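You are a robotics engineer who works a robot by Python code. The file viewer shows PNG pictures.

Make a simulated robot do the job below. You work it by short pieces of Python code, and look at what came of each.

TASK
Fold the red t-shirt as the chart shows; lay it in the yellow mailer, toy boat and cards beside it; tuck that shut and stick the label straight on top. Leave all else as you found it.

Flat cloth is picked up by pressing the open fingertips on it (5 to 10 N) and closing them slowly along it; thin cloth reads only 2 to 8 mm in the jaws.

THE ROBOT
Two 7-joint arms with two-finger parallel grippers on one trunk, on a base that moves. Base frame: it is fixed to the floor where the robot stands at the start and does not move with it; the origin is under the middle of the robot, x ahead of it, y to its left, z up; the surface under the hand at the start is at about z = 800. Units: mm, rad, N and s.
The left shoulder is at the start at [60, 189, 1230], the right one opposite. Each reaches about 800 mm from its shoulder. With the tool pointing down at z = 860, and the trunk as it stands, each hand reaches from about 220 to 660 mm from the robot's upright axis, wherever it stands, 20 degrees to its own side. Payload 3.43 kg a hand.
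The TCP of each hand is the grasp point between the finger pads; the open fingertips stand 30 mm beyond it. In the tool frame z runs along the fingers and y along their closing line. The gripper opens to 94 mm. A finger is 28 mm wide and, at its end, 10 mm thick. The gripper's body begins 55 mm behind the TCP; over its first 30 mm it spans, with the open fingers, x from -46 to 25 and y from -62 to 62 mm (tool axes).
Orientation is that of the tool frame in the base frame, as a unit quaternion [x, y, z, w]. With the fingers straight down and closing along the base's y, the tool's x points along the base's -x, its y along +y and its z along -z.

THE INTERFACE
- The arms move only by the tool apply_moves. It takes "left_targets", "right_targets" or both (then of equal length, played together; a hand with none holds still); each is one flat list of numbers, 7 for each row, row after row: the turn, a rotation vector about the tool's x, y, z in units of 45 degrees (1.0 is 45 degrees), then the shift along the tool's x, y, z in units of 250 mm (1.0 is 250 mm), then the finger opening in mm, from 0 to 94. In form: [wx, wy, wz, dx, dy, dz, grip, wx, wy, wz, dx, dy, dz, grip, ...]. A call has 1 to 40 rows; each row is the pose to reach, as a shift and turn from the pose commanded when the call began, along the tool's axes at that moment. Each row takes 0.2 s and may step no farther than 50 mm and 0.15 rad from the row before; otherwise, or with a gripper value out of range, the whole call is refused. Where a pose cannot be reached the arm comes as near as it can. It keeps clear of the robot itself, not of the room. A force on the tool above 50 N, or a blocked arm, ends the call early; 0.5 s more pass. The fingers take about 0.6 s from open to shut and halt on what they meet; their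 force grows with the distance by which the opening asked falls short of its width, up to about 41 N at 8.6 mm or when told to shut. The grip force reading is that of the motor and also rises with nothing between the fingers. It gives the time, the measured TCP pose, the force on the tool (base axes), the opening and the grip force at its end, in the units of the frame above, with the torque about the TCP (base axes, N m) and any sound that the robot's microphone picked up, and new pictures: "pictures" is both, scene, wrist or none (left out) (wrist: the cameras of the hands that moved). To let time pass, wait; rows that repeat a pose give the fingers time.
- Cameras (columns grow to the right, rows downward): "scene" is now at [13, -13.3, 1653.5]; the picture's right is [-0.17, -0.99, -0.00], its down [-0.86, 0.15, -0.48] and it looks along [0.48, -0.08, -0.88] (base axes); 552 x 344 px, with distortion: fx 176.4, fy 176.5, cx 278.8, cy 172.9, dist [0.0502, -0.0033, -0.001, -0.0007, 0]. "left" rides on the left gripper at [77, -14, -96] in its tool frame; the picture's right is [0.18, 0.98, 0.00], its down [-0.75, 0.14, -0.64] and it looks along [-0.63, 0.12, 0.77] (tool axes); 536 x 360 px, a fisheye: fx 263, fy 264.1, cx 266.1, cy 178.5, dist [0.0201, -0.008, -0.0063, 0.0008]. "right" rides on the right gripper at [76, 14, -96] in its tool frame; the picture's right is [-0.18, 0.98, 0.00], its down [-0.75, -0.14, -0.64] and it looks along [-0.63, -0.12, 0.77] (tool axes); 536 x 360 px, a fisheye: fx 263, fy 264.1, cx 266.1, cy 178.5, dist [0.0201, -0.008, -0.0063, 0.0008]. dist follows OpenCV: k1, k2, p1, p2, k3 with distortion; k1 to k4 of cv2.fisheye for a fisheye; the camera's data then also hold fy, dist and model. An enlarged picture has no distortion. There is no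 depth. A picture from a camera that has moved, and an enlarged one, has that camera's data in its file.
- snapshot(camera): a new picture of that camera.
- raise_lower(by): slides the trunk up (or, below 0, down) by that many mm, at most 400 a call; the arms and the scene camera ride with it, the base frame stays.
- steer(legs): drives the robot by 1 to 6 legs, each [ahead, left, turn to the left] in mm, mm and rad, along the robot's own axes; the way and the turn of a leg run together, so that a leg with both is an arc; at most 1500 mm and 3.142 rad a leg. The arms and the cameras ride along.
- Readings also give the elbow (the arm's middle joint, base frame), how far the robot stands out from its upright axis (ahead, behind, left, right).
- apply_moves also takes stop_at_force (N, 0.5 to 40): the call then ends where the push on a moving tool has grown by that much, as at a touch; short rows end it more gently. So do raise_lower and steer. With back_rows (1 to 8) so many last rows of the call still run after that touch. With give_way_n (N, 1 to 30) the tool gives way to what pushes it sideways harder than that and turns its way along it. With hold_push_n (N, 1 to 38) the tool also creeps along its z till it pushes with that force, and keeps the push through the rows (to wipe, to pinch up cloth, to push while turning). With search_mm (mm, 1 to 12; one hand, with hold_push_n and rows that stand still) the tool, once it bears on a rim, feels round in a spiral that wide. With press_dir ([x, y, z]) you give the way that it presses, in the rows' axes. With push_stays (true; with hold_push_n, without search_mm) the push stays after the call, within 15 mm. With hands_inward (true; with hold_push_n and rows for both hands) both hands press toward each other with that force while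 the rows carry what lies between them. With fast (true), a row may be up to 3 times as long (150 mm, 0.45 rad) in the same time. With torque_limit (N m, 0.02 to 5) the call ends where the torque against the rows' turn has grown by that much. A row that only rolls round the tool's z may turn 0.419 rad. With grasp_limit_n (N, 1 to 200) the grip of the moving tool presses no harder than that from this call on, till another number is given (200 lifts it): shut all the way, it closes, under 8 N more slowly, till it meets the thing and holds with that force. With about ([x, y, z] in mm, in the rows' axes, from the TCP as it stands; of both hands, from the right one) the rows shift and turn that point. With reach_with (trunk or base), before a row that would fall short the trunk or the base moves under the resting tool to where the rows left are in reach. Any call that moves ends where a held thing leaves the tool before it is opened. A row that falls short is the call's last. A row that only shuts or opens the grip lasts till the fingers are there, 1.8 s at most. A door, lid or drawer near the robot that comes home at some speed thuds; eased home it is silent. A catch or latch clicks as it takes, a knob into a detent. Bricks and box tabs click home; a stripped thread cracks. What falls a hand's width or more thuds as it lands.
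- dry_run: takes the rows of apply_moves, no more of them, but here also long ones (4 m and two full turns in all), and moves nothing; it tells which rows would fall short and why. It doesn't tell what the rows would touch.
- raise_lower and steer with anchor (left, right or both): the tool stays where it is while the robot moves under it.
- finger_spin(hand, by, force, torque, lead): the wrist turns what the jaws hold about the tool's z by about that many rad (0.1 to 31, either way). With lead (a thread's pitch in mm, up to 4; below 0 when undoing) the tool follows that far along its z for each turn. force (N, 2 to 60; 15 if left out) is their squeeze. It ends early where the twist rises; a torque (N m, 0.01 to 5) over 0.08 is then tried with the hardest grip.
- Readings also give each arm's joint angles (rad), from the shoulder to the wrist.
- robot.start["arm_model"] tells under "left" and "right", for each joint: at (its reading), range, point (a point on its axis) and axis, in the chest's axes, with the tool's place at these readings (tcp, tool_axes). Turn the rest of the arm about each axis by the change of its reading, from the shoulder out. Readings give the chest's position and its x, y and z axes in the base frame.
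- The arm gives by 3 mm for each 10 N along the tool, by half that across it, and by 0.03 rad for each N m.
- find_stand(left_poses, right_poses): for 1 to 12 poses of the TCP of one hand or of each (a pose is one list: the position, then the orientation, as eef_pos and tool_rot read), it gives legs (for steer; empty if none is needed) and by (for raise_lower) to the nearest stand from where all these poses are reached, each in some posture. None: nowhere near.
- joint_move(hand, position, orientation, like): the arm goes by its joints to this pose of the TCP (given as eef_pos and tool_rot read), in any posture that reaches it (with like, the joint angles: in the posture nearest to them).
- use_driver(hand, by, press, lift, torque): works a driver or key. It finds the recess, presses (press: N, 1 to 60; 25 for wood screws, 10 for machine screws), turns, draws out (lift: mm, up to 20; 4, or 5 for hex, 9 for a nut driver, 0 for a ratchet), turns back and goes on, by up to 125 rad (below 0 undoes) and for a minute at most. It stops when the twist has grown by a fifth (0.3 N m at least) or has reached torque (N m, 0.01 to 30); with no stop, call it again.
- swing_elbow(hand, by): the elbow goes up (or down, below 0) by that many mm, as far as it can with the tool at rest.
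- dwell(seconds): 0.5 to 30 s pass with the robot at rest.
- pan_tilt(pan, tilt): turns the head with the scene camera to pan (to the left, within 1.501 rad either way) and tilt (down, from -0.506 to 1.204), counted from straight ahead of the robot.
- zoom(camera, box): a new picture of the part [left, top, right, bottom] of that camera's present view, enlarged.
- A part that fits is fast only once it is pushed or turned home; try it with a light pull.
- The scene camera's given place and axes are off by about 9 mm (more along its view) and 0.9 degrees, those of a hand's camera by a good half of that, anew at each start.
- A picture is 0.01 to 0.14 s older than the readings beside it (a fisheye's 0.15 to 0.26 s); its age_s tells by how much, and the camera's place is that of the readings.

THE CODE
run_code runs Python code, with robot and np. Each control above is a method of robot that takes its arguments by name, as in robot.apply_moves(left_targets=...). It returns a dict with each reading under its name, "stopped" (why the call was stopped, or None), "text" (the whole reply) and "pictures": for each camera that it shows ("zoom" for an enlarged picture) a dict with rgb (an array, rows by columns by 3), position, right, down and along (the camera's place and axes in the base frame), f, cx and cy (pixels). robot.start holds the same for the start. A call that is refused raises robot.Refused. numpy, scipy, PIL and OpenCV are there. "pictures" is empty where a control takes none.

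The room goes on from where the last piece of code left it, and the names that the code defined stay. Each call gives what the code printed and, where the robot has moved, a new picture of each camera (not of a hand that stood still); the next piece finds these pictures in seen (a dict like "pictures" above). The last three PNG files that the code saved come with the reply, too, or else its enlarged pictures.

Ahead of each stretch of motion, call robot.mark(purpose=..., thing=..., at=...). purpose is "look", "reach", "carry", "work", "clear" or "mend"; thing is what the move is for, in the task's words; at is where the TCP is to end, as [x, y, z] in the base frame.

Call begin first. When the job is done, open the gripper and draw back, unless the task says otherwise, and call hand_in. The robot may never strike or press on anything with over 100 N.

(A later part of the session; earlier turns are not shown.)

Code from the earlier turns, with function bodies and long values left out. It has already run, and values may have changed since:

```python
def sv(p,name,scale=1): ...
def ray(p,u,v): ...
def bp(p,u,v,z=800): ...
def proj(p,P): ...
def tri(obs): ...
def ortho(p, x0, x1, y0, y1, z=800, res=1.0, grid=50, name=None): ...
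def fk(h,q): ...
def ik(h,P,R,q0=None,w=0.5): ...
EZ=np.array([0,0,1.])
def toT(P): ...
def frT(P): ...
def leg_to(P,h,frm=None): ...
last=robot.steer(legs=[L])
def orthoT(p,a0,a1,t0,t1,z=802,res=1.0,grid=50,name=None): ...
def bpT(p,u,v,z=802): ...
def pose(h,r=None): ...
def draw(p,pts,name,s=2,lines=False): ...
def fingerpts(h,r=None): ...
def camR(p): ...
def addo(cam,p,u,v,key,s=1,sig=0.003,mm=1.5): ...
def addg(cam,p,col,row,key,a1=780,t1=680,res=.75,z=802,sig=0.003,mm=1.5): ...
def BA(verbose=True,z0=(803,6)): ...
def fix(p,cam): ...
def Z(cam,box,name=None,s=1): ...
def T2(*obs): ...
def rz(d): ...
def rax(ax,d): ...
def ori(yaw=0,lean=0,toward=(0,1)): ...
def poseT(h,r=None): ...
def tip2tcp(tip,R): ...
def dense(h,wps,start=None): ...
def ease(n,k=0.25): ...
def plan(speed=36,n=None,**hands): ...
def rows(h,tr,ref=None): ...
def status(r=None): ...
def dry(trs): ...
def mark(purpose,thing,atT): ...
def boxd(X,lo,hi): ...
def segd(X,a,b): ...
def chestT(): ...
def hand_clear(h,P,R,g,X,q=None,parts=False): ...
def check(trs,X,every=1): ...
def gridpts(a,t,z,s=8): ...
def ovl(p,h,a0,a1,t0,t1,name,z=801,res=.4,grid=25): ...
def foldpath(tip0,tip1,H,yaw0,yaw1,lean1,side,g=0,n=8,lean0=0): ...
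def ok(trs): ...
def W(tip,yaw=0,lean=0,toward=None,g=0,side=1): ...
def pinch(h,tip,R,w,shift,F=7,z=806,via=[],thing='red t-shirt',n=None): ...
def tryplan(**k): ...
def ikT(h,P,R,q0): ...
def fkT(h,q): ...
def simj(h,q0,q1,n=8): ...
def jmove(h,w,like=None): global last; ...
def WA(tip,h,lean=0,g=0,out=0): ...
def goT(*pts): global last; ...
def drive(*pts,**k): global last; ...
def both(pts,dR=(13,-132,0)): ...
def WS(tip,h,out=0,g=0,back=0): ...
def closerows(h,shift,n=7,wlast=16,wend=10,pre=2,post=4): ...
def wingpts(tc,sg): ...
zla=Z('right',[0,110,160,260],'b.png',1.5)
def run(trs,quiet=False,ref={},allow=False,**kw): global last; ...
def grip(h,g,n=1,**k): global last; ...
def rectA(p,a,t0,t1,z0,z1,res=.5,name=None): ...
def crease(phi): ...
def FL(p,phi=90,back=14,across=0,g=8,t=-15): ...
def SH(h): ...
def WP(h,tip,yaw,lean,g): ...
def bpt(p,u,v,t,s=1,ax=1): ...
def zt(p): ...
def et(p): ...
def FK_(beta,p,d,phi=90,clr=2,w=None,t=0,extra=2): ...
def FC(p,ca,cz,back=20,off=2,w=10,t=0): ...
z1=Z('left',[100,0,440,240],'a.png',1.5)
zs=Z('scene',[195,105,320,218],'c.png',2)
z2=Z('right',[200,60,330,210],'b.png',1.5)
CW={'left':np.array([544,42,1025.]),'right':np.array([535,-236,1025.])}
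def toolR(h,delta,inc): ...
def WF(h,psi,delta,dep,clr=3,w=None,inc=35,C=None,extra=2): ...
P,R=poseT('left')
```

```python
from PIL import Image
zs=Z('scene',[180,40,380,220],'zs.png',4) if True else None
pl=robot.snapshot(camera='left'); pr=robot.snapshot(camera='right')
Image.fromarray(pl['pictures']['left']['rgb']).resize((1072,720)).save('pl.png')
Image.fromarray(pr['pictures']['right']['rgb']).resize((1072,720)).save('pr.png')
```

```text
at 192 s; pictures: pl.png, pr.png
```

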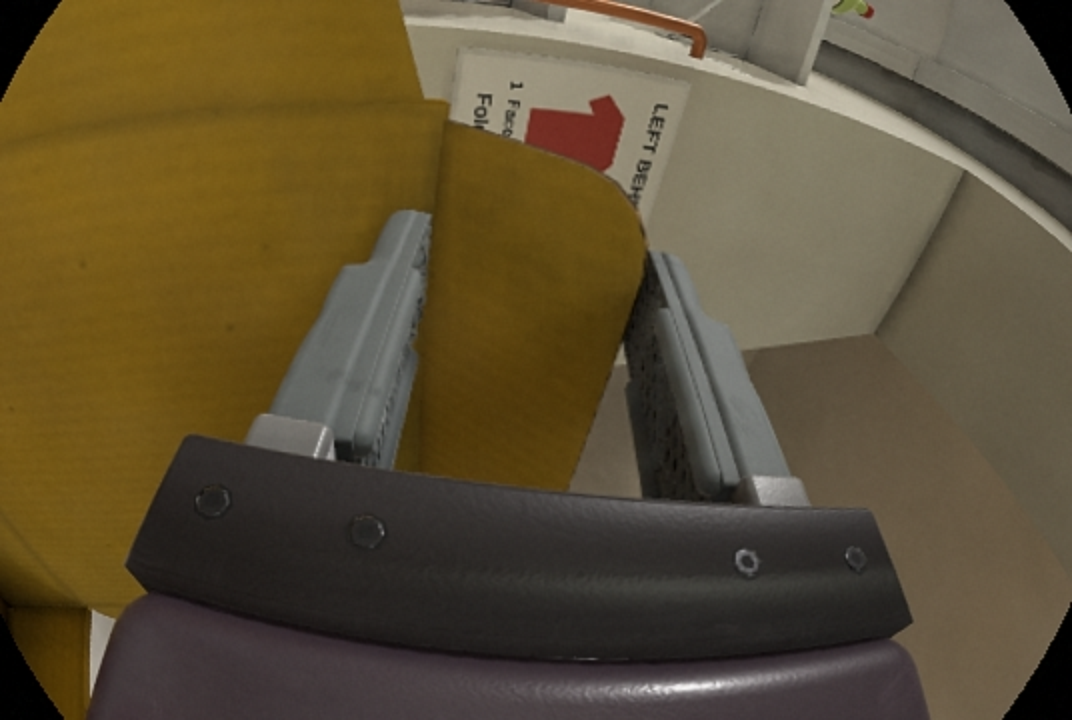

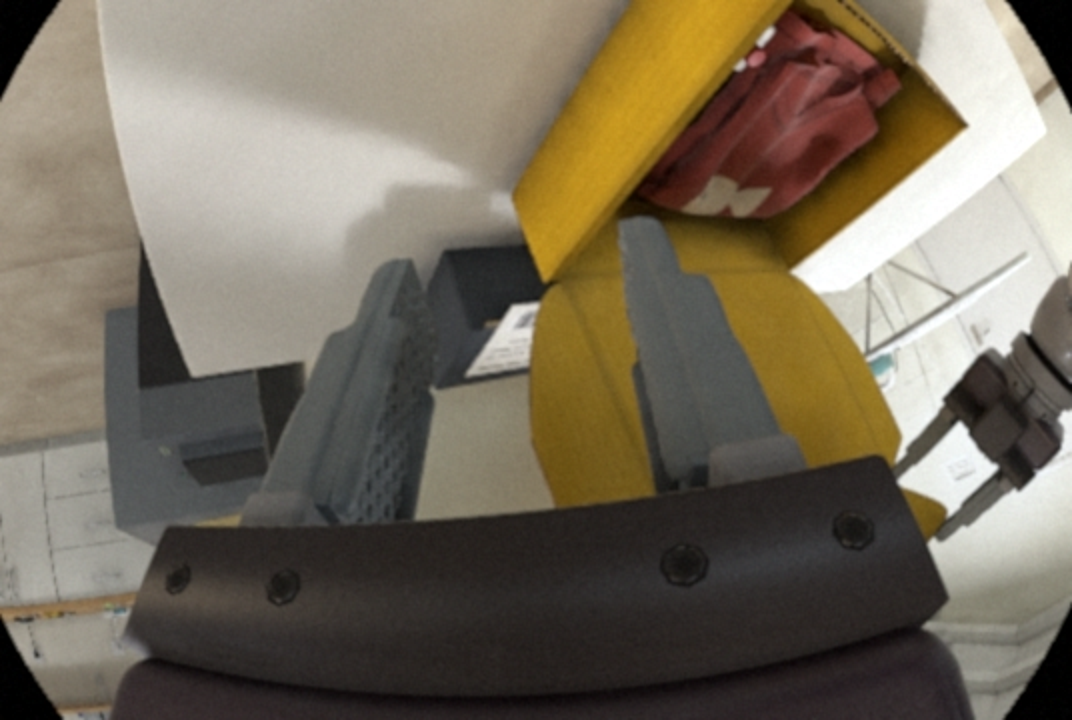

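View zs.png

```text
The path zs.png is not an absolute path, it should start with `/`. Maybe you meant /zs.png?
```

```python
import os
print(os.getcwd())
ps=robot.snapshot(camera='scene')['pictures']['scene']
Image.fromarray(ps['rgb']).resize((1104,688)).save('ps.png')
zs=Z('scene',[170,40,370,240],'zs.png',2)
print(zs['rgb'].shape)
```

```text
/workdir/runs/start0
(347, 552, 3)
at 192 s; pictures: ps.png, zs.png
```

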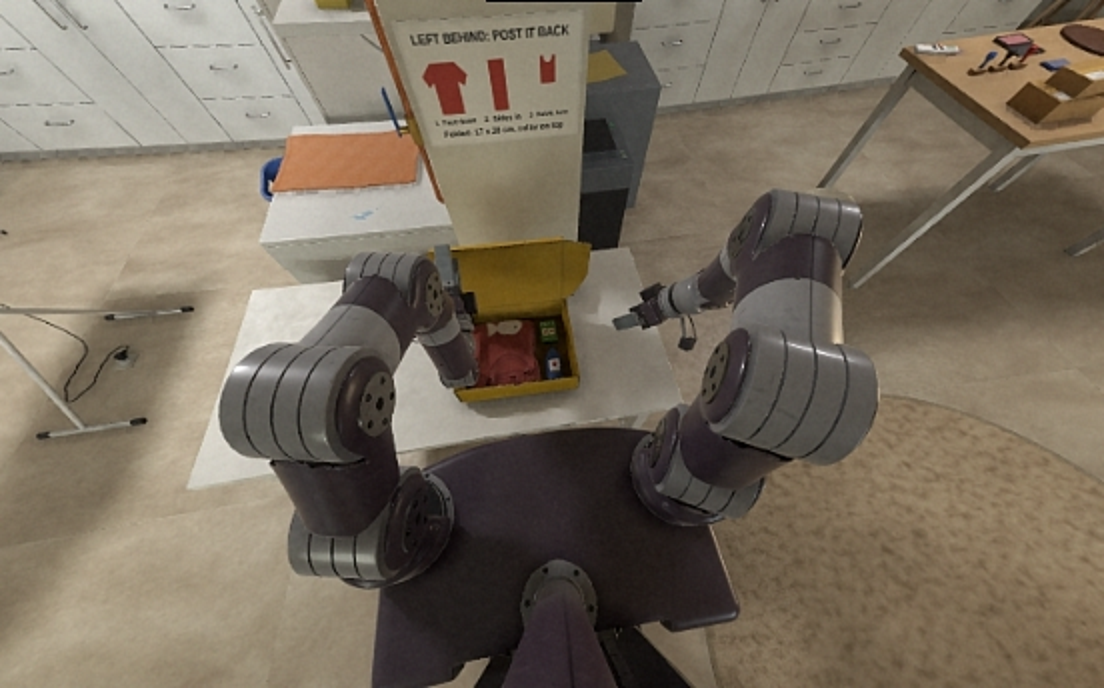

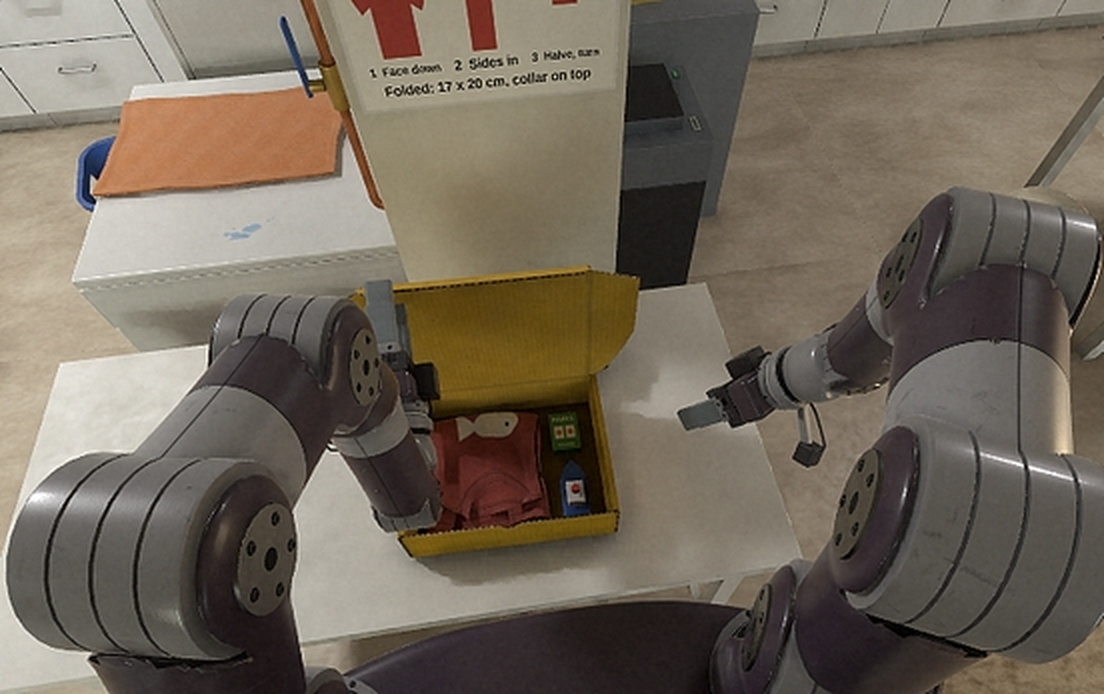

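```python
def WK(K,h,out=35,back=40,g=0):
    "closed/open fingers; K = ahead corner of the inner finger's back at the tip"
    s=1 if h=='left' else -1
    R=WS([0,0,0],h,out,g,back)[1]
    # inner finger: side with y toward the box
    ys=-np.sign(R[1,1])*s; xs=np.sign(R[0,0])
    off=R@np.array([14*xs,ys*(g/2+10),30])
    return (np.array(K,float)-off,R,g)
for h in('left','right'):
    print(h,WK([0,0,0],h)[1].round(2))
def seq(h,inc=40,dend=75):
    s=1 if h=='left' else -1; C=CW[h]
    w=[WF(h,0,35,-30,14,64,inc),WF(h,0,35,35,14,64,inc),WF(h,27,35,35,3,None,inc),WF(h,48,55,35,3,None,inc),WF(h,dend-7,dend,35,3,None,inc),WF(h,40,dend,-20,14,50,inc)]
    w+=[WK([C[0]-22,C[1]+s*62,1055],h),WK([C[0]-45,C[1]-s*4,1055],h)]
    for ph,hx,bk in[(70,0,35),(50,-20,25),(35,-35,15),(24,-44,10)]:
        p=np.radians(ph); w.append(WK([C[0]+hx-190*np.cos(p)-45*np.sin(p),C[1]-s*4,866+190*np.sin(p)-45*np.cos(p)],h,35,bk))
    return w
P,R=poseT('left'); pre=[(P-45*R[:,2],R,60),WA([440,90,1105],'left',-85,64,out=20)]
for h in('left','right'):
    w=(pre if h=='left' else [])+seq(h)
    f,L=dense(h,w); tr=[f(u) for u in np.linspace(0,1,41)[1:]]
    r=robot.dry_run(**{h+'_targets':rows(h,tr)}); print(h,round(L),r['text'])
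    q=np.array(last[h+'_joint angles'])
    for x in w:
        q,e,er=ikT(h,x[0],x[1],q); print((x[0]+30*x[1][:,2]).round(0),round(x[2]),round(e,1),round(er,2),q.round(2))
```

```text
left [[-0.77  0.37  0.53]
 [ 0.    0.82 -0.57]
 [-0.64 -0.44 -0.63]]
right [[-0.77 -0.37  0.53]
 [ 0.    0.82  0.57]
 [-0.64  0.44 -0.63]]
left 1502 every row is in reach
[ 462.    0. 1107.] 60 0.0 0.0 [-0.26  0.42  1.4   1.42  0.27 -2.01 -1.54]
[ 440.   90. 1105.] 64 0.0 0.0 [ 0.22  0.09  1.2   1.97 -0.25 -1.59 -1.25]
[ 512.  119. 1025.] 64 0.0 0.0 [ 0.5   0.68  0.46  1.43 -1.92 -0.95  0.72]
[ 549.   66. 1025.] 64 0.0 0.0 [ 0.35  0.71  0.44  1.38 -1.84 -0.88  0.79]
[ 533.   67. 1025.] 13 0.0 0.0 [ 0.37  0.67  0.48  1.44 -1.82 -0.88  0.74]
[ 524.   61. 1025.] 12 0.0 0.0 [ 0.3   0.42  0.7   1.61 -1.3  -0.68  0.53]
[ 519.   53. 1025.] 12 0.0 0.0 [ 0.13  0.23  0.89  1.67 -0.58 -0.57  0.25]
[ 481.   85. 1025.] 50 0.0 0.0 [ 0.26  0.16  0.93  1.78 -0.69 -0.65  0.22]
[ 515.  112. 1042.] 0 0.0 0.0 [ 0.48  0.58  0.5   1.54 -1.76 -0.87  1.29]
[ 492.   46. 1042.] 0 0.0 0.0 [ 0.35  0.43  0.61  1.69 -1.54 -0.8   1.14]
[ 429.   46. 1016.] 0 0.0 0.0 [ 0.4   0.35  0.7   1.83 -1.54 -0.79  1.05]
[357.  46. 972.] 0 0.0 0.0 [ 0.46  0.37  0.76  1.92 -1.6  -0.73  1.03]
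[316.  46. 929.] 0 0.0 0.0 [ 0.48  0.49  0.76  1.91 -1.68 -0.66  1.11]
[295.  46. 894.] 0 0.0 0.0 [ 0.49  0.6   0.77  1.85 -1.7  -0.62  1.13]
right 1010 every row is in reach
[ 503. -313. 1025.] 64 0.0 0.0 [ 0.37  0.28  1.12  1.1   1.27  0.89 -2.31]
[ 540. -260. 1025.] 64 0.0 0.0 [ 0.21  0.36  1.07  1.03  1.33  0.81 -2.21]
[ 524. -261. 1025.] 13 0.0 0.0 [ 0.23  0.29  1.12  1.08  1.35  0.81 -2.26]
[ 515. -255. 1025.] 12 0.0 0.0 [ 0.12 -0.01  1.4   1.17  1.81  0.55 -2.36]
[ 510. -247. 1025.] 12 0.0 0.0 [-0.08 -0.27  1.66  1.13  2.63  0.27 -2.76]
[ 472. -279. 1025.] 50 0.0 0.0 [ 0.02 -0.31  1.54  1.44  2.61  0.43 -2.83]
[ 506. -306. 1042.] 0 0.0 0.0 [ 0.33  0.26  0.96  1.38  1.49  0.8  -1.82]
[ 483. -240. 1042.] 0 0.0 0.0 [ 0.17  0.11  1.08  1.47  1.7   0.72 -1.91]
[ 420. -240. 1016.] 0 0.0 0.0 [ 0.2  -0.    1.17  1.63  1.73  0.72 -1.98]
[ 348. -240.  972.] 0 0.0 0.0 [ 0.23 -0.    1.23  1.74  1.69  0.7  -1.99]
[ 307. -240.  929.] 0 0.0 0.0 [ 0.24  0.13  1.23  1.72  1.62  0.65 -1.92]
[ 286. -240.  894.] 0 0.0 0.0 [ 0.24  0.26  1.26  1.65  1.61  0.63 -1.91]
at 192 s; pictures: scene
```

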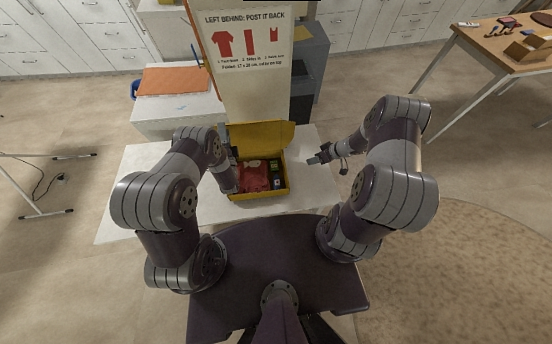

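```python
def boxpts(ha=541,tc=-96.5,yaw=1.9,phi=90,psi=0,beta=42,parts=('walls','lid','wings','flap'),step=6):
    P=[]; p=np.radians(phi); us=np.array([-np.cos(p),0,np.sin(p)]); un=np.array([-np.sin(p),0,-np.cos(p)]); ut=np.array([0,1,0.]); H=np.array([0,0,866.])
    if 'walls' in parts:
        for z in(870,850,830):
            for a in np.arange(-232,1,step):
                for t in(-149,-140,140,149): P.append([a,t,z])
            for t in np.arange(-149,150,step): P+= [[-232,t,z-3],[0,t,z-3]]
    if 'lid' in parts:
        for s in np.arange(0,231,step):
            for t in np.arange(-139,140,step): P.append(H+s*us+t*ut)
    if 'wings' in parts:
        ps=np.radians(psi)
        for s in np.arange(3,226,step):
            wm=np.interp(s,[3,15,35,70,98,203,215,225],[8,25,40,55,64,64,45,1])
            for w in list(np.arange(0,wm,step))+[wm]:
                for sg in(-1,1): P.append(H+s*us+sg*(139+w*np.cos(ps))*ut+w*np.sin(ps)*un)
    if 'flap' in parts:
        b=np.radians(beta)
        for w in np.linspace(0,67,12):
            for t in np.arange(-133,134,step): P.append(H+(230+w*np.cos(b))*us+w*np.sin(b)*un+t*ut)
    return np.array(P)@rz(-yaw).T+np.array([ha,tc,0])
X=boxpts(); print(X[X[:,2]>1090][[0,-1]].round(0), rz(-1.9)@[0,139,0])
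trs=ok(plan(speed=40,left=pre+[WF('left',0,35,-30,14,64,40)],right=[WF('right',0,35,-30,14,64,40)]))
print(len(trs['left'])); check(trs,X,1)
```

```text
[[ 536. -235. 1094.]
 [ 501.   36. 1146.]] [  4.6085698  138.92358002   0.        ]
23
left [(13, 'f1'), (31, 'f1'), (47, 'f1'), (54, 'f1'), (59, 'f1'), (61, 'f1'), (65, 'f1'), (74, 'f1'), (79, 'f1'), (83, 'f1'), (87, 'f1'), (90, 'f1'), (94, 'f1'), (90, 'f1'), (80, 'f1'), (70, 'f1'), (59, 'f1'), (48, 'f1'), (40, 'f1'), (33, 'f1'), (28, 'f1'), (26, 'f1'), (24, 'f1')] q [ 0.5   0.76  0.3   1.54 -1.9  -0.94  0.69]
right [(136, 'f2'), (133, 'f2'), (129, 'f2'), (124, 'f2'), (118, 'f2'), (112, 'f2'), (105, 'f2'), (99, 'f2'), (92, 'f2'), (86, 'f2'), (80, 'f2'), (73, 'f2'), (67, 'f2'), (61, 'f2'), (55, 'f2'), (49, 'f2'), (43, 'f2'), (38, 'f2'), (33, 'f2'), (30, 'f2'), (27, 'f2'), (26, 'f2'), (25, 'f2')] q [ 0.37  0.27  1.14  1.09  1.26  0.89 -2.3 ]
at 192 s; pictures: scene
```

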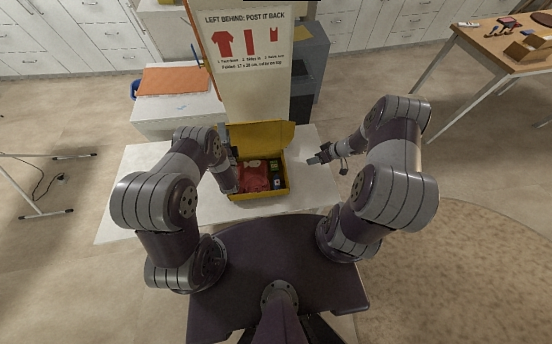

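```python
mark('reach',"mailer's side wings",WF('left',0,35,-30,14,64,40)[0])
r=run(trs,pictures='both')
print(last['left_joint angles'],last['right_joint angles'])
zl=Z('left',[0,0,536,360],'zl.png',2); zr=Z('right',[0,0,536,360],'zr.png',2); zs=Z('scene',[210,100,320,215],'zs.png',2)
print(zl['rgb'].shape,zs['rgb'].shape)
```

```text
left tcp [ 499.2  138.9 1044.2] tip [ 512.5  120.2 1024.9] z [ 0.44 -0.62 -0.64] F [ 0.1 -0.1  0. ] w 63.1 gf 0.0
right tcp [ 490.2 -331.1 1044.4] tip [ 503.4 -312.3 1025.1] z [ 0.44  0.63 -0.64] F [-0.8 -0.1  0.2] w 63.5 gf 0.2
stopped None t 197.5 chest [ -28. -132. 1231.]
["left joints allow a turn about the tool's z of: [3.84, -2.269]", "right joints allow a turn about the tool's z of: [5.585, -0.873]", 'stops so far: 1, the hardest at 71 N']
[0.503, 0.744, 0.339, 1.524, -1.894, -0.934, 0.674] [0.367, 0.246, 1.203, 1.037, 1.257, 0.897, -2.283]
(536, 536, 3) (347, 552, 3)
at 198 s; pictures: scene, right, left, zl.png, zr.png, zs.png
```

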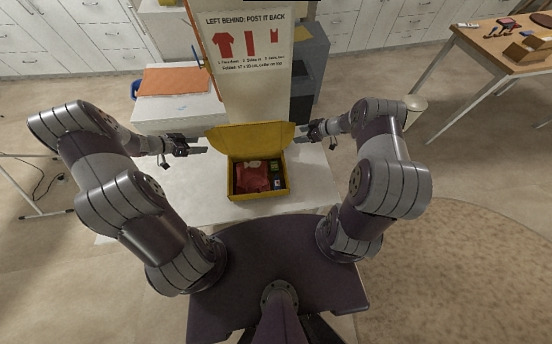

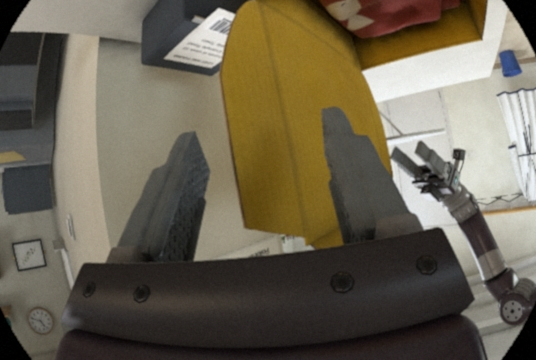

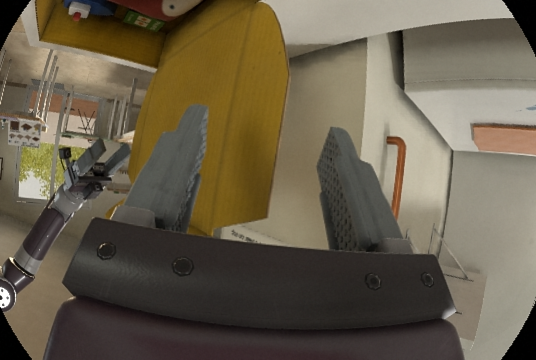

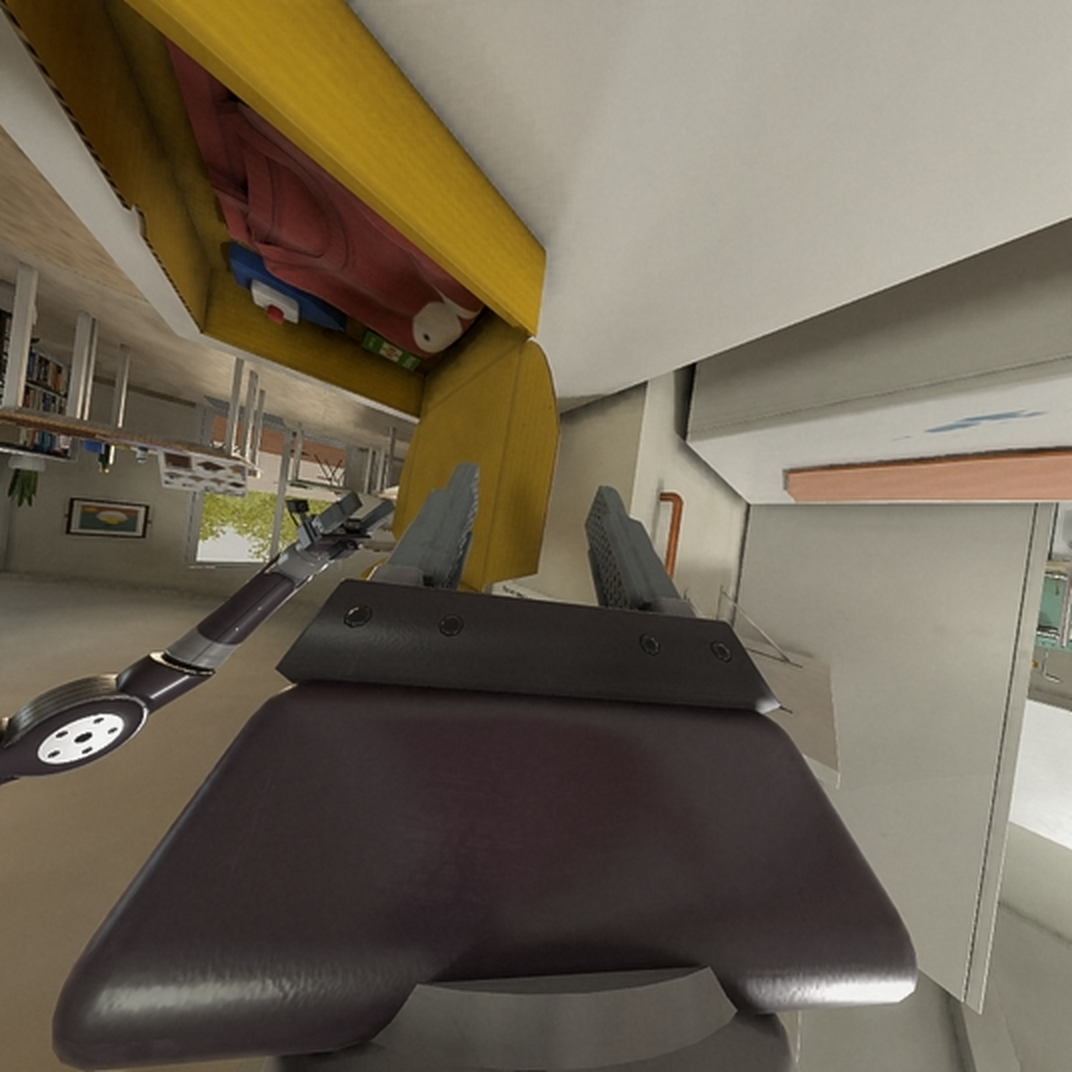

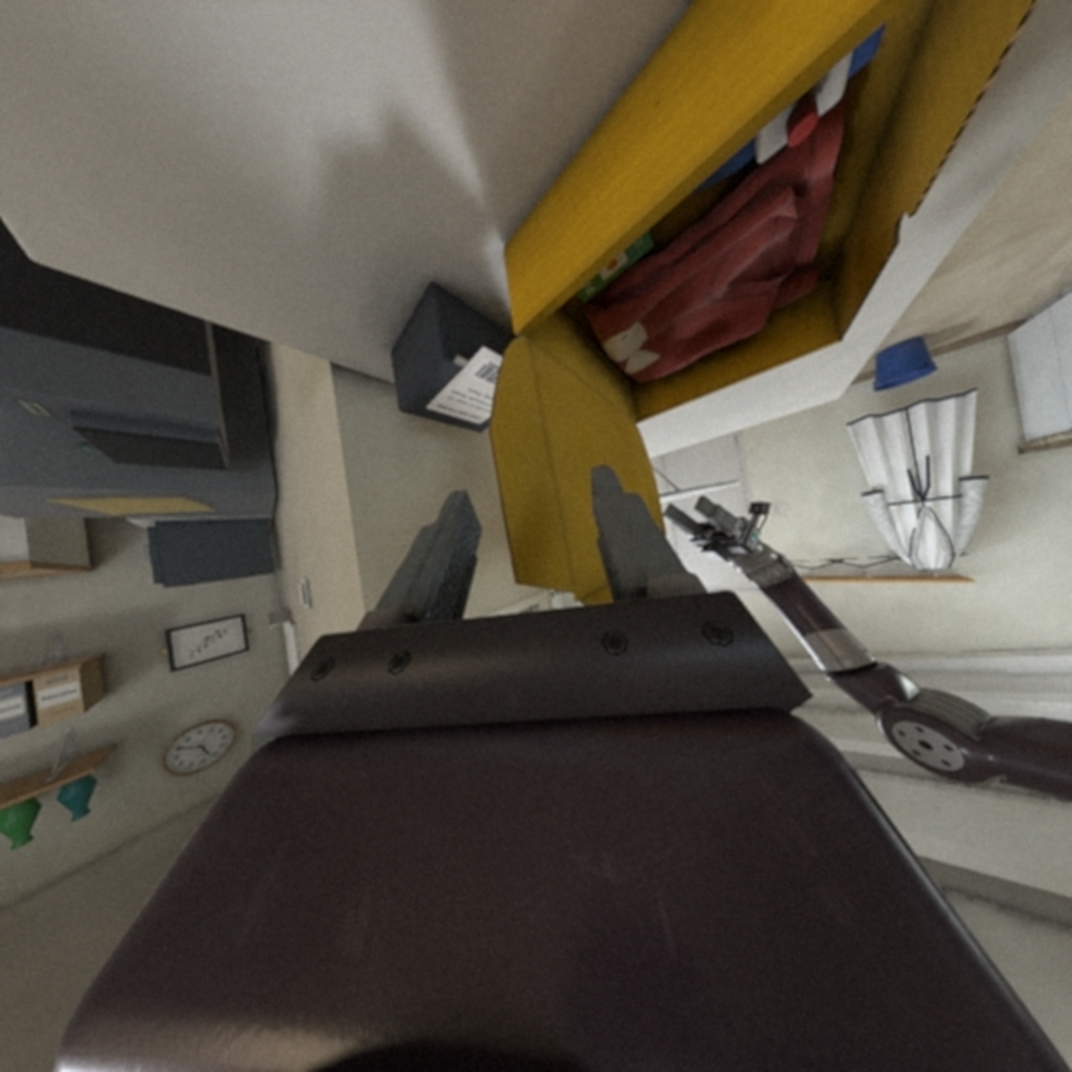

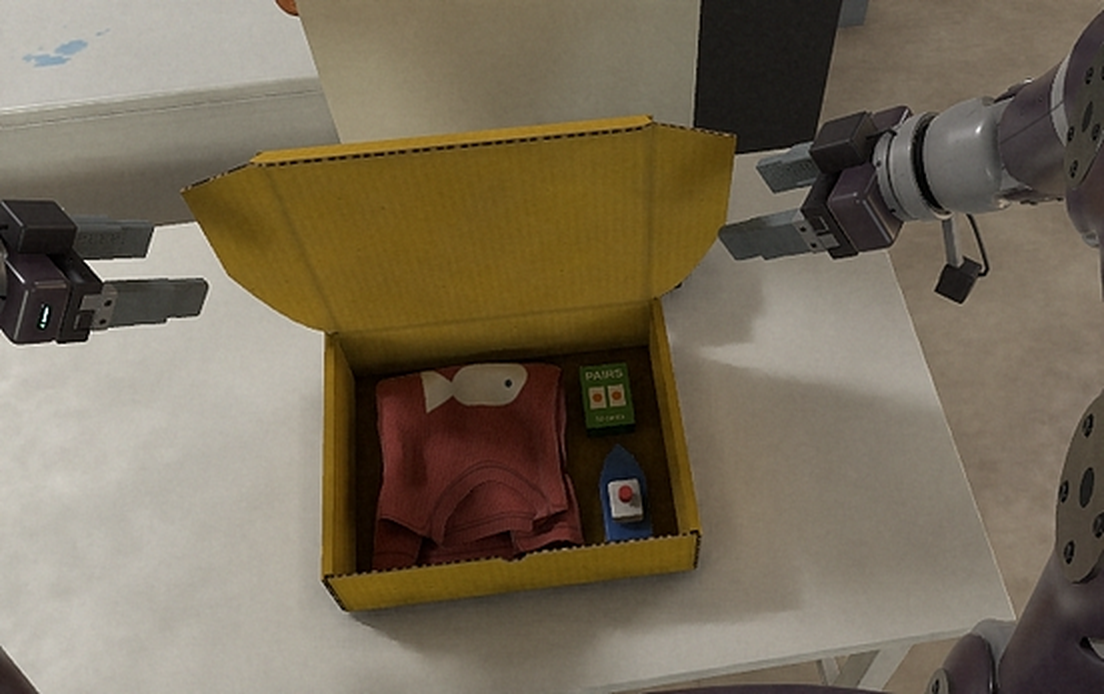

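```python
zl=Z('left',[130,0,380,250],'zl.png',2); zr=Z('right',[150,0,400,250],'zr.png',2); zs=Z('scene',[195,110,305,180],'zs.png',2)
```

```text
at 198 s; pictures: zl.png, zr.png, zs.png
```

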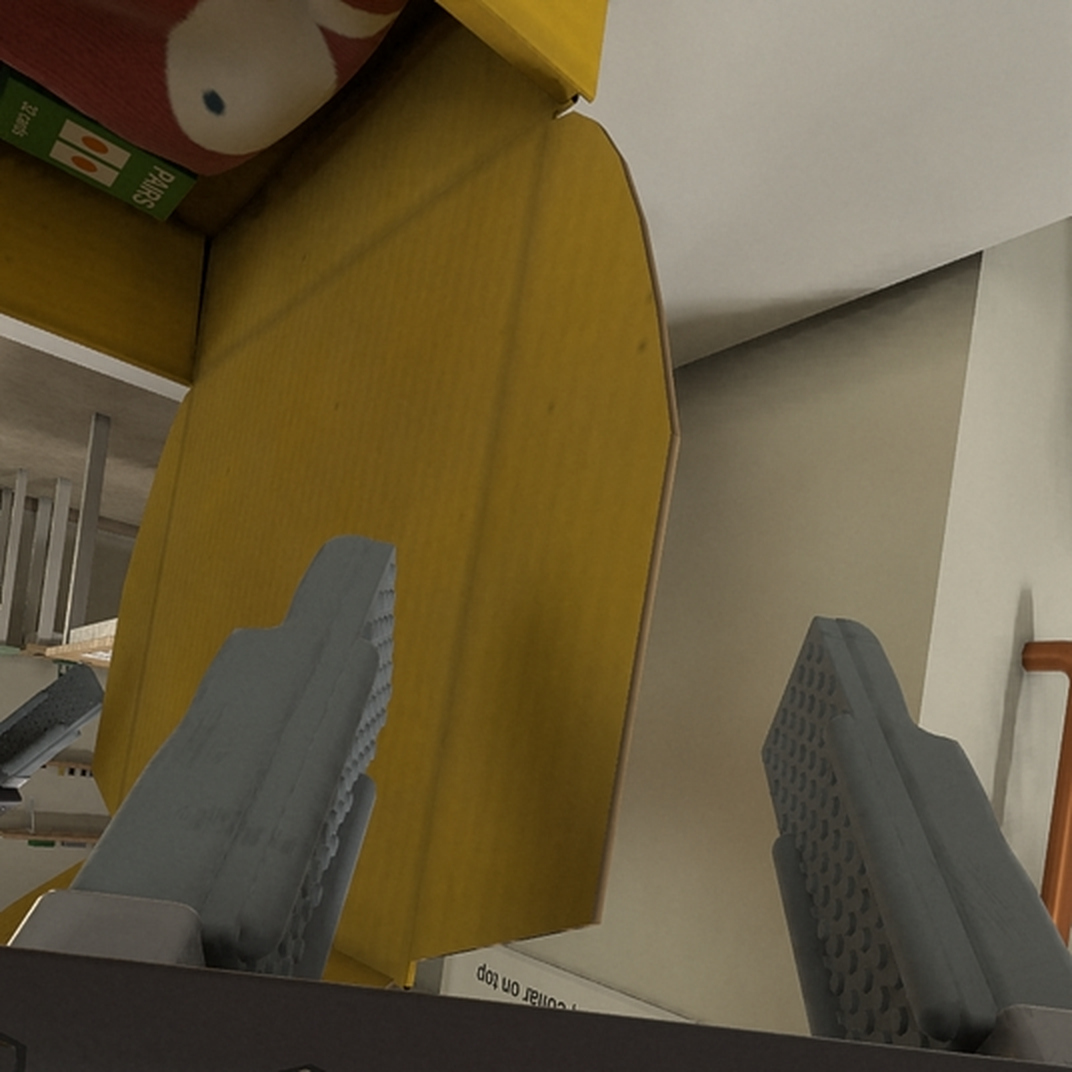

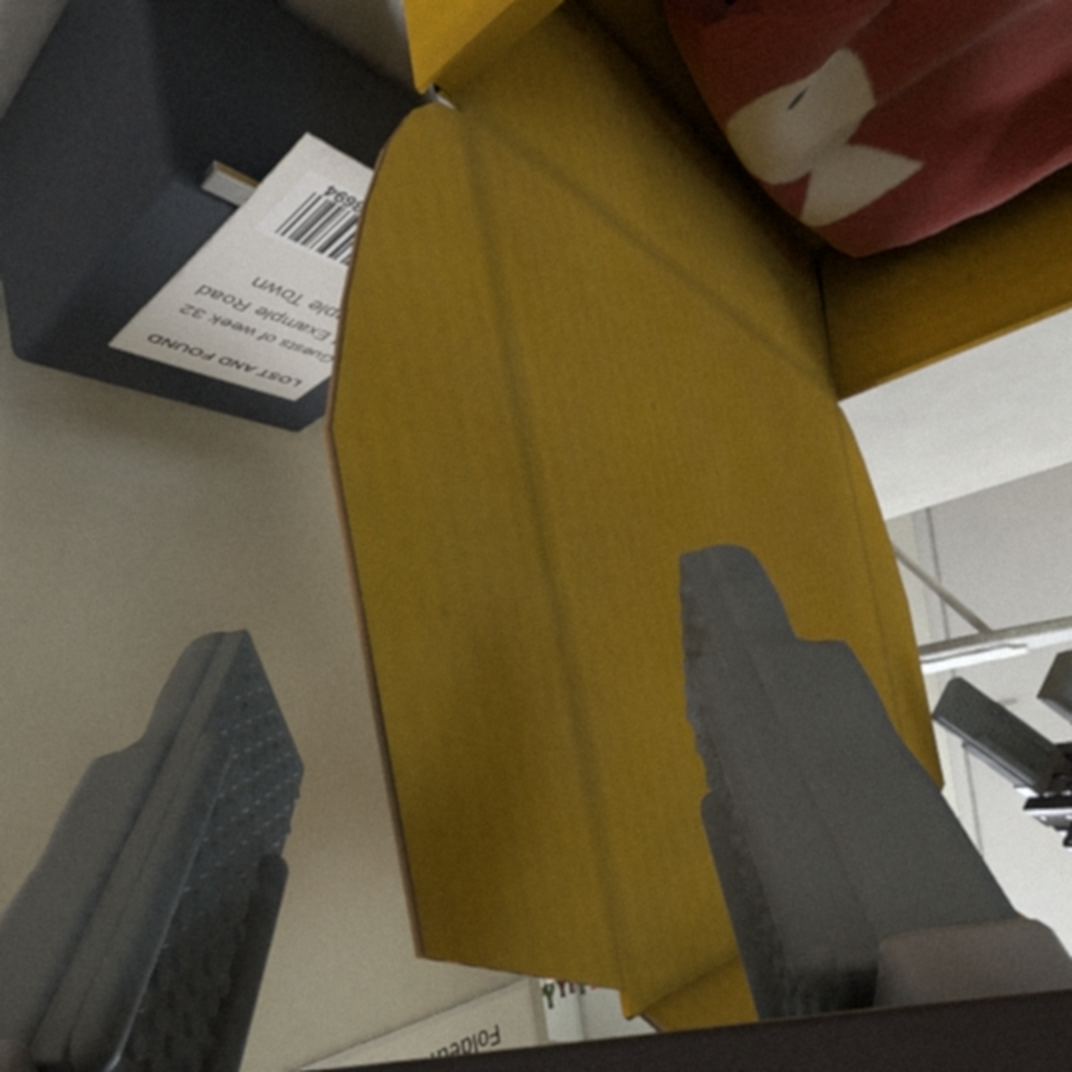

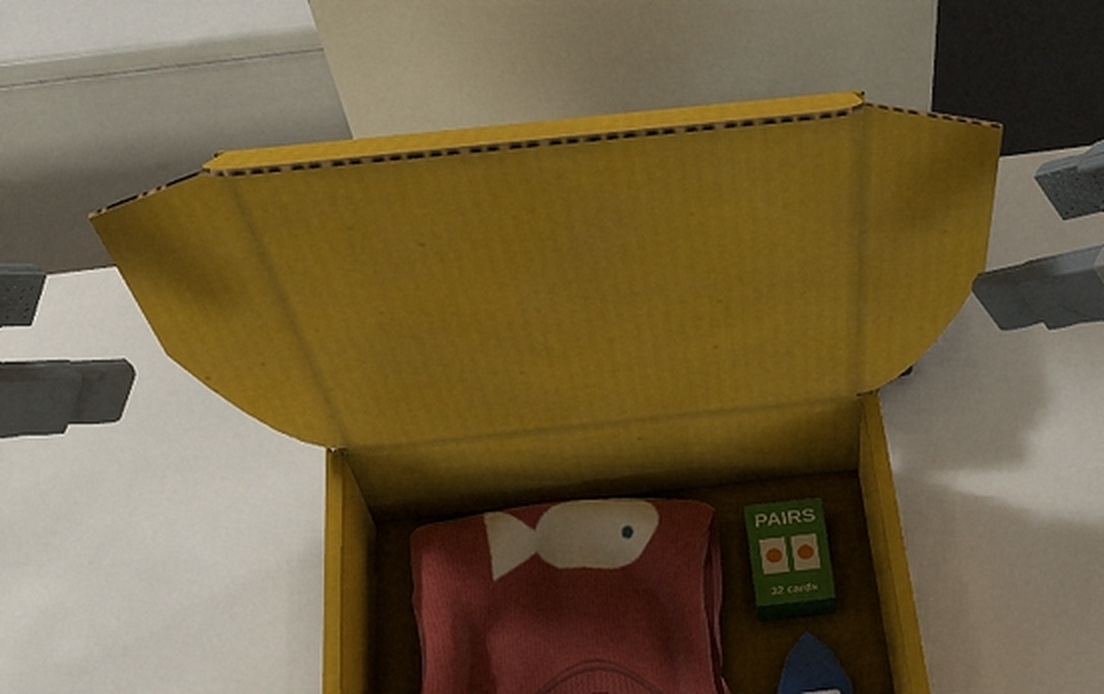

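```python
print('L tip',T2((zl,594,922,2),(zs,90,217,2)))
print('L knee',T2((zl,671,432,2),(zs,168,354,2)))
print('L hinge',T2((zl,556,118,2),(zs,341,451,2)))
print('R tip',T2((zr,424,957,2),(zs,1001,128,2)))
print('R hinge',T2((zr,460,108,2),(zs,860,396,2)))
print('R tip by left',T2((zr,424,957,2),(zl,93,770,2)))
print('L tip by right',T2((zl,594,922,2),(zr,944,786,2)))
for nm,p,pts in[('L',zl,[(594,922),(671,432),(556,118),(413,959),(476,550)]),('R',zr,[(424,957),(336,428),(460,108),(620,990),(545,550)])]:
    for (u,v),z in zip(pts,[1069,964,868,1091,1000]):
        print(nm,(u,v),bpt(p,u,v,z,2,2),'|',bpt(p,u,v,543 if nm=='L' else 536,2,0))
print('label',bpt(zr,306,133,871,2,2),bpt(zr,110,346,872,2,2),bpt(zr,294,400,872,2,2))
print('bar',bpt(zr,214,161,869,2,2),bpt(zr,201,186,869,2,2))
```

```text
L tip (array([ 539.,   99., 1070.]), [1.2, 1.2])
L knee (array([542.,  98., 970.]), [1.5, 1.5])
L hinge (array([542.,  38., 875.]), [2.7, 2.7])
R tip (array([ 532., -302., 1070.]), [2.5, 2.5])
R hinge (array([ 542., -242.,  869.]), [3.5, 3.5])
R tip by left (array([ 532., -305., 1072.]), [0.4, 0.4])
L tip by right (array([ 541.,   98., 1069.]), [1.9, 1.9])
L (594, 922) [ 533.4  106.2 1069. ] | [ 543.    95.8 1071.1]
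L (671, 432) [554.3  85.8 964. ] | [543.   97.9 970.9]
L (556, 118) [550.7  27.8 868. ] | [543.   39.7 878.6]
L (413, 959) [ 533.5   44.4 1091. ] | [ 543.    28.8 1095. ]
L (476, 550) [ 516.4   74.3 1000. ] | [543.   31.  987.3]
R (424, 957) [ 519.9 -315.9 1069. ] | [ 536.  -300.9 1072.4]
R (336, 428) [ 548.8 -293.7  964. ] | [ 536.  -305.1  971.9]
R (460, 108) [ 546.9 -238.9  868. ] | [ 536.  -253.3  882.8]
R (620, 990) [ 528.3 -249.8 1091. ] | [ 536.  -238.6 1094. ]
R (545, 550) [ 509.4 -281.4 1000. ] | [ 536.  -244.1  986.8]
label [ 575.  -266.9  871. ] [ 689.4 -264.6  872. ] [ 686.6 -190.5  872. ]
bar [ 599.1 -278.2  869. ] [ 608.9 -276.3  869. ]
at 198 s; pictures: none, as the robot has not moved
```

```python
CW['left']=np.array([538.,37,1025]); CW['right']=np.array([535.,-241,1025])
X=boxpts(538,-102,1.5)
trs=ok(plan(speed=22,left=[WF('left',0,35,38,13,58,40)],right=[WF('right',0,35,38,13,58,40)]))
check(trs,X,1)
mark('reach',"mailer's side wings",trs['left'][-1][0])
r=run(trs,pictures='both')
```

```text
left [(19, 'f1'), (13, 'f1'), (10, 'f1b'), (8, 'f1b')] q [ 0.34  0.77  0.33  1.49 -1.8  -0.86  0.74]
right [(13, 'f2'), (13, 'f2'), (14, 'f2'), (9, 'f1')] q [ 0.22  0.36  1.13  0.94  1.3   0.83 -2.18]
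left tcp [ 532.9   78.3 1044.4] tip [ 546.    59.4 1025.2] z [ 0.44 -0.63 -0.64] F [-0.1  0.1 -0.5] w 57.0 gf 0.1
right tcp [ 529.6 -282.3 1044.2] tip [ 542.9 -263.5 1024.9] z [ 0.44  0.63 -0.64] F [-0.7 -0.   0.1] w 57.4 gf 0.1
stopped None t 198.9 chest [ -28. -132. 1231.]
["left joints allow a turn about the tool's z of: [4.014, -2.269]", "right joints allow a turn about the tool's z of: [5.411, -1.047]", 'stops so far: 1, the hardest at 71 N']
at 199 s; pictures: scene, right, left
```

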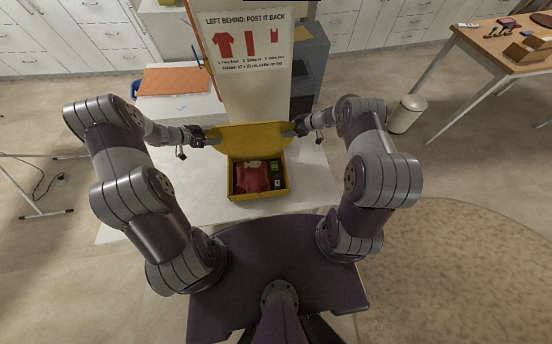

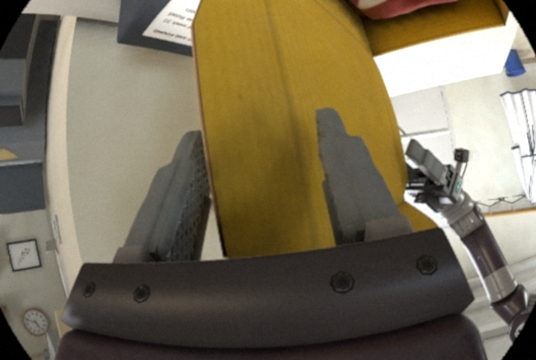

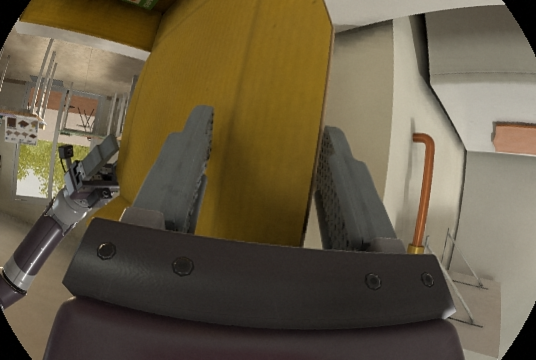

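```python
wp=lambda h:[WF(h,p,d,dep,c,None,40,extra=0) for p,d,dep,c in[(0,35,38,3),(12,35,37,2),(22,37,36,1.5),(43,56,35,1.5),(64,77,35,1.5)]]
print([round(w[2],1) for w in wp('left')])
trs=ok(plan(speed=18,left=wp('left'),right=wp('right')))
print(len(trs['left']),[round(x[2]) for x in trs['left']])
check(trs,boxpts(538,-102,1.5,parts=('walls','lid','flap')),3)
```

```text
[38.4, 23.7, 15.6, 13.7, 13.7]
19 [49, 35, 21, 15, 15, 15, 15, 14, 14, 14, 14, 14, 14, 14, 14, 14, 14, 14, 14]
left [(18, 'f2'), (22, 'f2'), (22, 'f2'), (22, 'f2'), (22, 'f2'), (21, 'f2')] q [ 0.11  0.32  0.75  1.8  -0.48 -0.62  0.16]
right [(14, 'f1'), (18, 'f1'), (17, 'f1'), (17, 'f1'), (17, 'f1'), (17, 'f1')] q [-0.06 -0.26  1.66  1.13  2.66  0.29 -2.78]
at 199 s; pictures: scene
```

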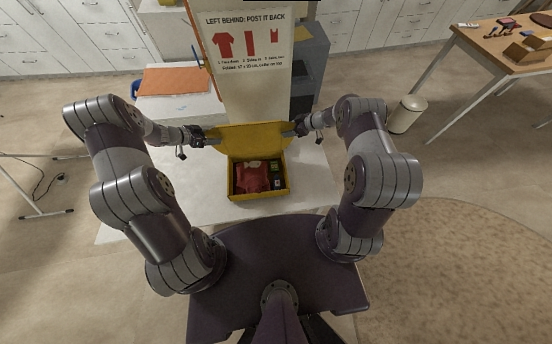

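```python
def forkrows(h):
    tr=[WF(h,0,35,38,8,48,40),WF(h,0,35,38,3,39,40)]
    for p,dep,c,w in[(6,37.5,2.5,32),(12,37,2,25),(18,36.5,1.7,19),(24,36,1.5,14)]:
        tr.append(WF(h,p,35+(2 if p>20 else 0),dep,c,w,40))
    for u in ease(11):
        p=24+40*u; tr.append(WF(h,p,p+13,36-u,1.5,14,40))
    return tr
trs=ok({h:forkrows(h) for h in('left','right')})
mark('work',"mailer's side wings",trs['left'][-1][0])
r=run(trs,pictures='both',stop_at_force=14,allow=True)
print(last['left_joint angles'],last['right_joint angles'])
zs=Z('scene',[205,105,315,210],'zs.png',2)
```

```text
left tcp [ 514.3   79.9 1044.1] tip [ 528.8   62.  1024.9] z [ 0.48 -0.6  -0.64] F [ 0.4  2.1 -1.2] w 13.7 gf 2.6
right tcp [ 511.3 -284.3 1044.1] tip [ 525.6 -266.4 1024.7] z [ 0.48  0.6  -0.65] F [-0.8 -2.2  0.2] w 17.9 gf 5.1
stopped stopped in row 8 (left hand): the held thing left the tool; the commanded pose is now the measured one t 202.0 chest [ -28. -132. 1231.]
["left joints allow a turn about the tool's z of: [4.189, -2.443]", "right joints allow a turn about the tool's z of: [5.585, -1.047]", 'stops so far: 1, the hardest at 71 N', 'stopped in row 8 (left hand): the held thing left the tool; the commanded pose is now the measured one']
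[0.358, 0.677, 0.394, 1.592, -1.679, -0.826, 0.639] [0.227, 0.225, 1.229, 1.03, 1.384, 0.773, -2.229]
at 202 s; pictures: scene, right, left, zs.png
```

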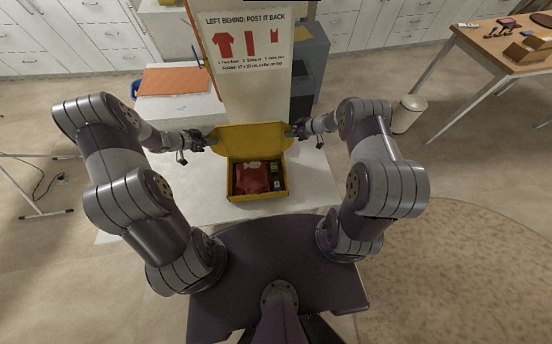

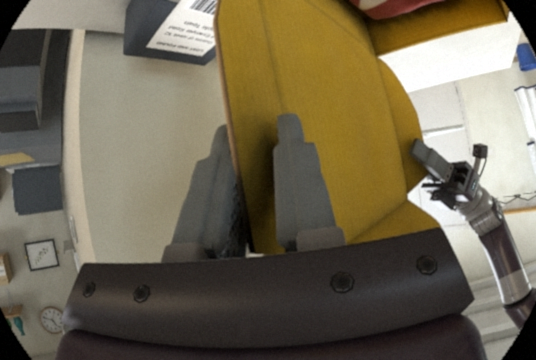

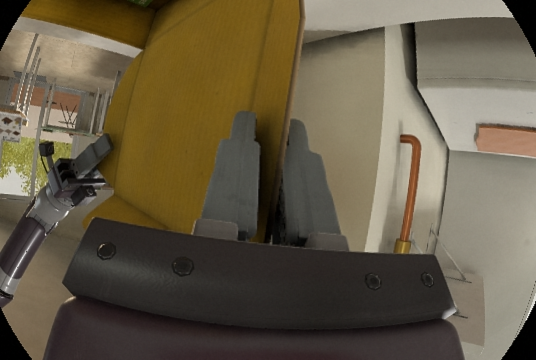

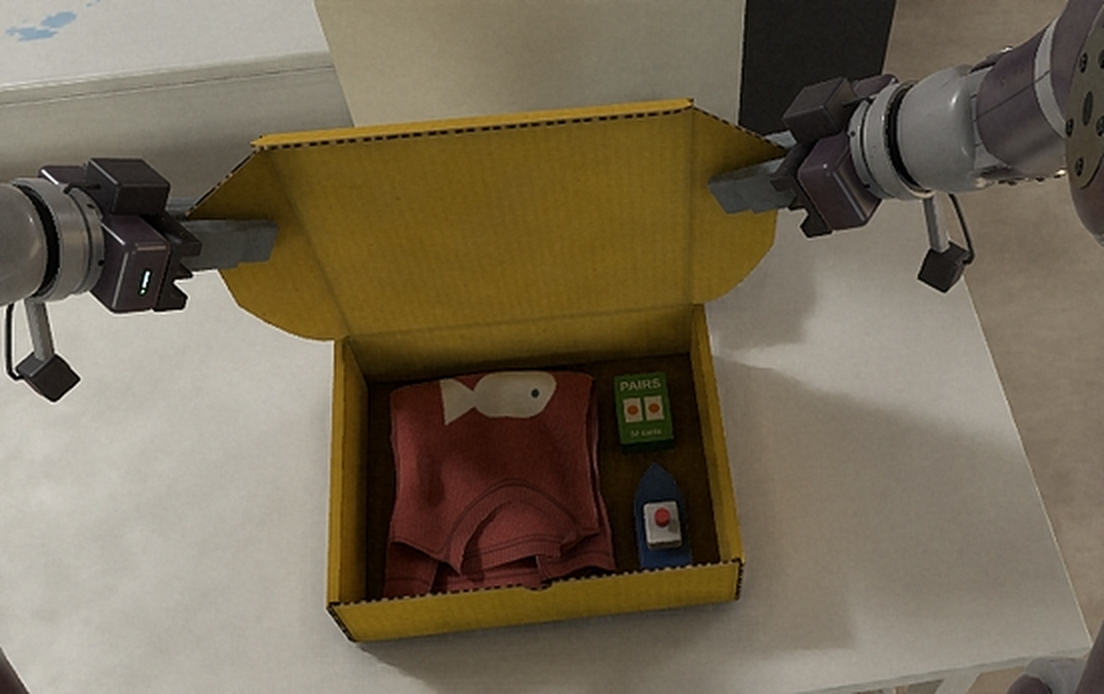

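```python
def forkrows2(h,p0=26,p1=64,n=10):
    return [WF(h,p0+(p1-p0)*u,p0+(p1-p0)*u+13,36-u,1.5,14,40) for u in ease(n)]
trs=ok({h:forkrows2(h) for h in('left','right')})
r=run(trs,pictures='both',stop_at_force=14,allow=True)
print(last['left_joint angles'],last['right_joint angles'])
zs=Z('scene',[205,105,315,210],'zs.png',2)
```

```text
left tcp [ 493.9   59.4 1043.8] tip [ 515.8   52.5 1024.4] z [ 0.73 -0.23 -0.65] F [-0.4  0.4 -1.6] w 14.1 gf 4.6
right tcp [ 490.7 -264.6 1044. ] tip [ 512.5 -257.6 1024.7] z [ 0.73  0.23 -0.64] F [-0.5 -1.   0.1] w 14.1 gf 3.9
stopped stopped in row 9 (right hand): the held thing left the tool; the commanded pose is now the measured one t 204.3 chest [ -29. -132. 1230.]
["left joints allow a turn about the tool's z of: [3.84, -2.793]", "right joints allow a turn about the tool's z of: [5.934, -0.349]", 'stops so far: 1, the hardest at 71 N', 'stopped in row 9 (right hand): the held thing left the tool; the commanded pose is now the measured one']
[0.154, 0.344, 0.717, 1.798, -0.623, -0.627, 0.218] [-0.024, -0.19, 1.555, 1.199, 2.477, 0.347, -2.684]
at 204 s; pictures: scene, right, left, zs.png
```

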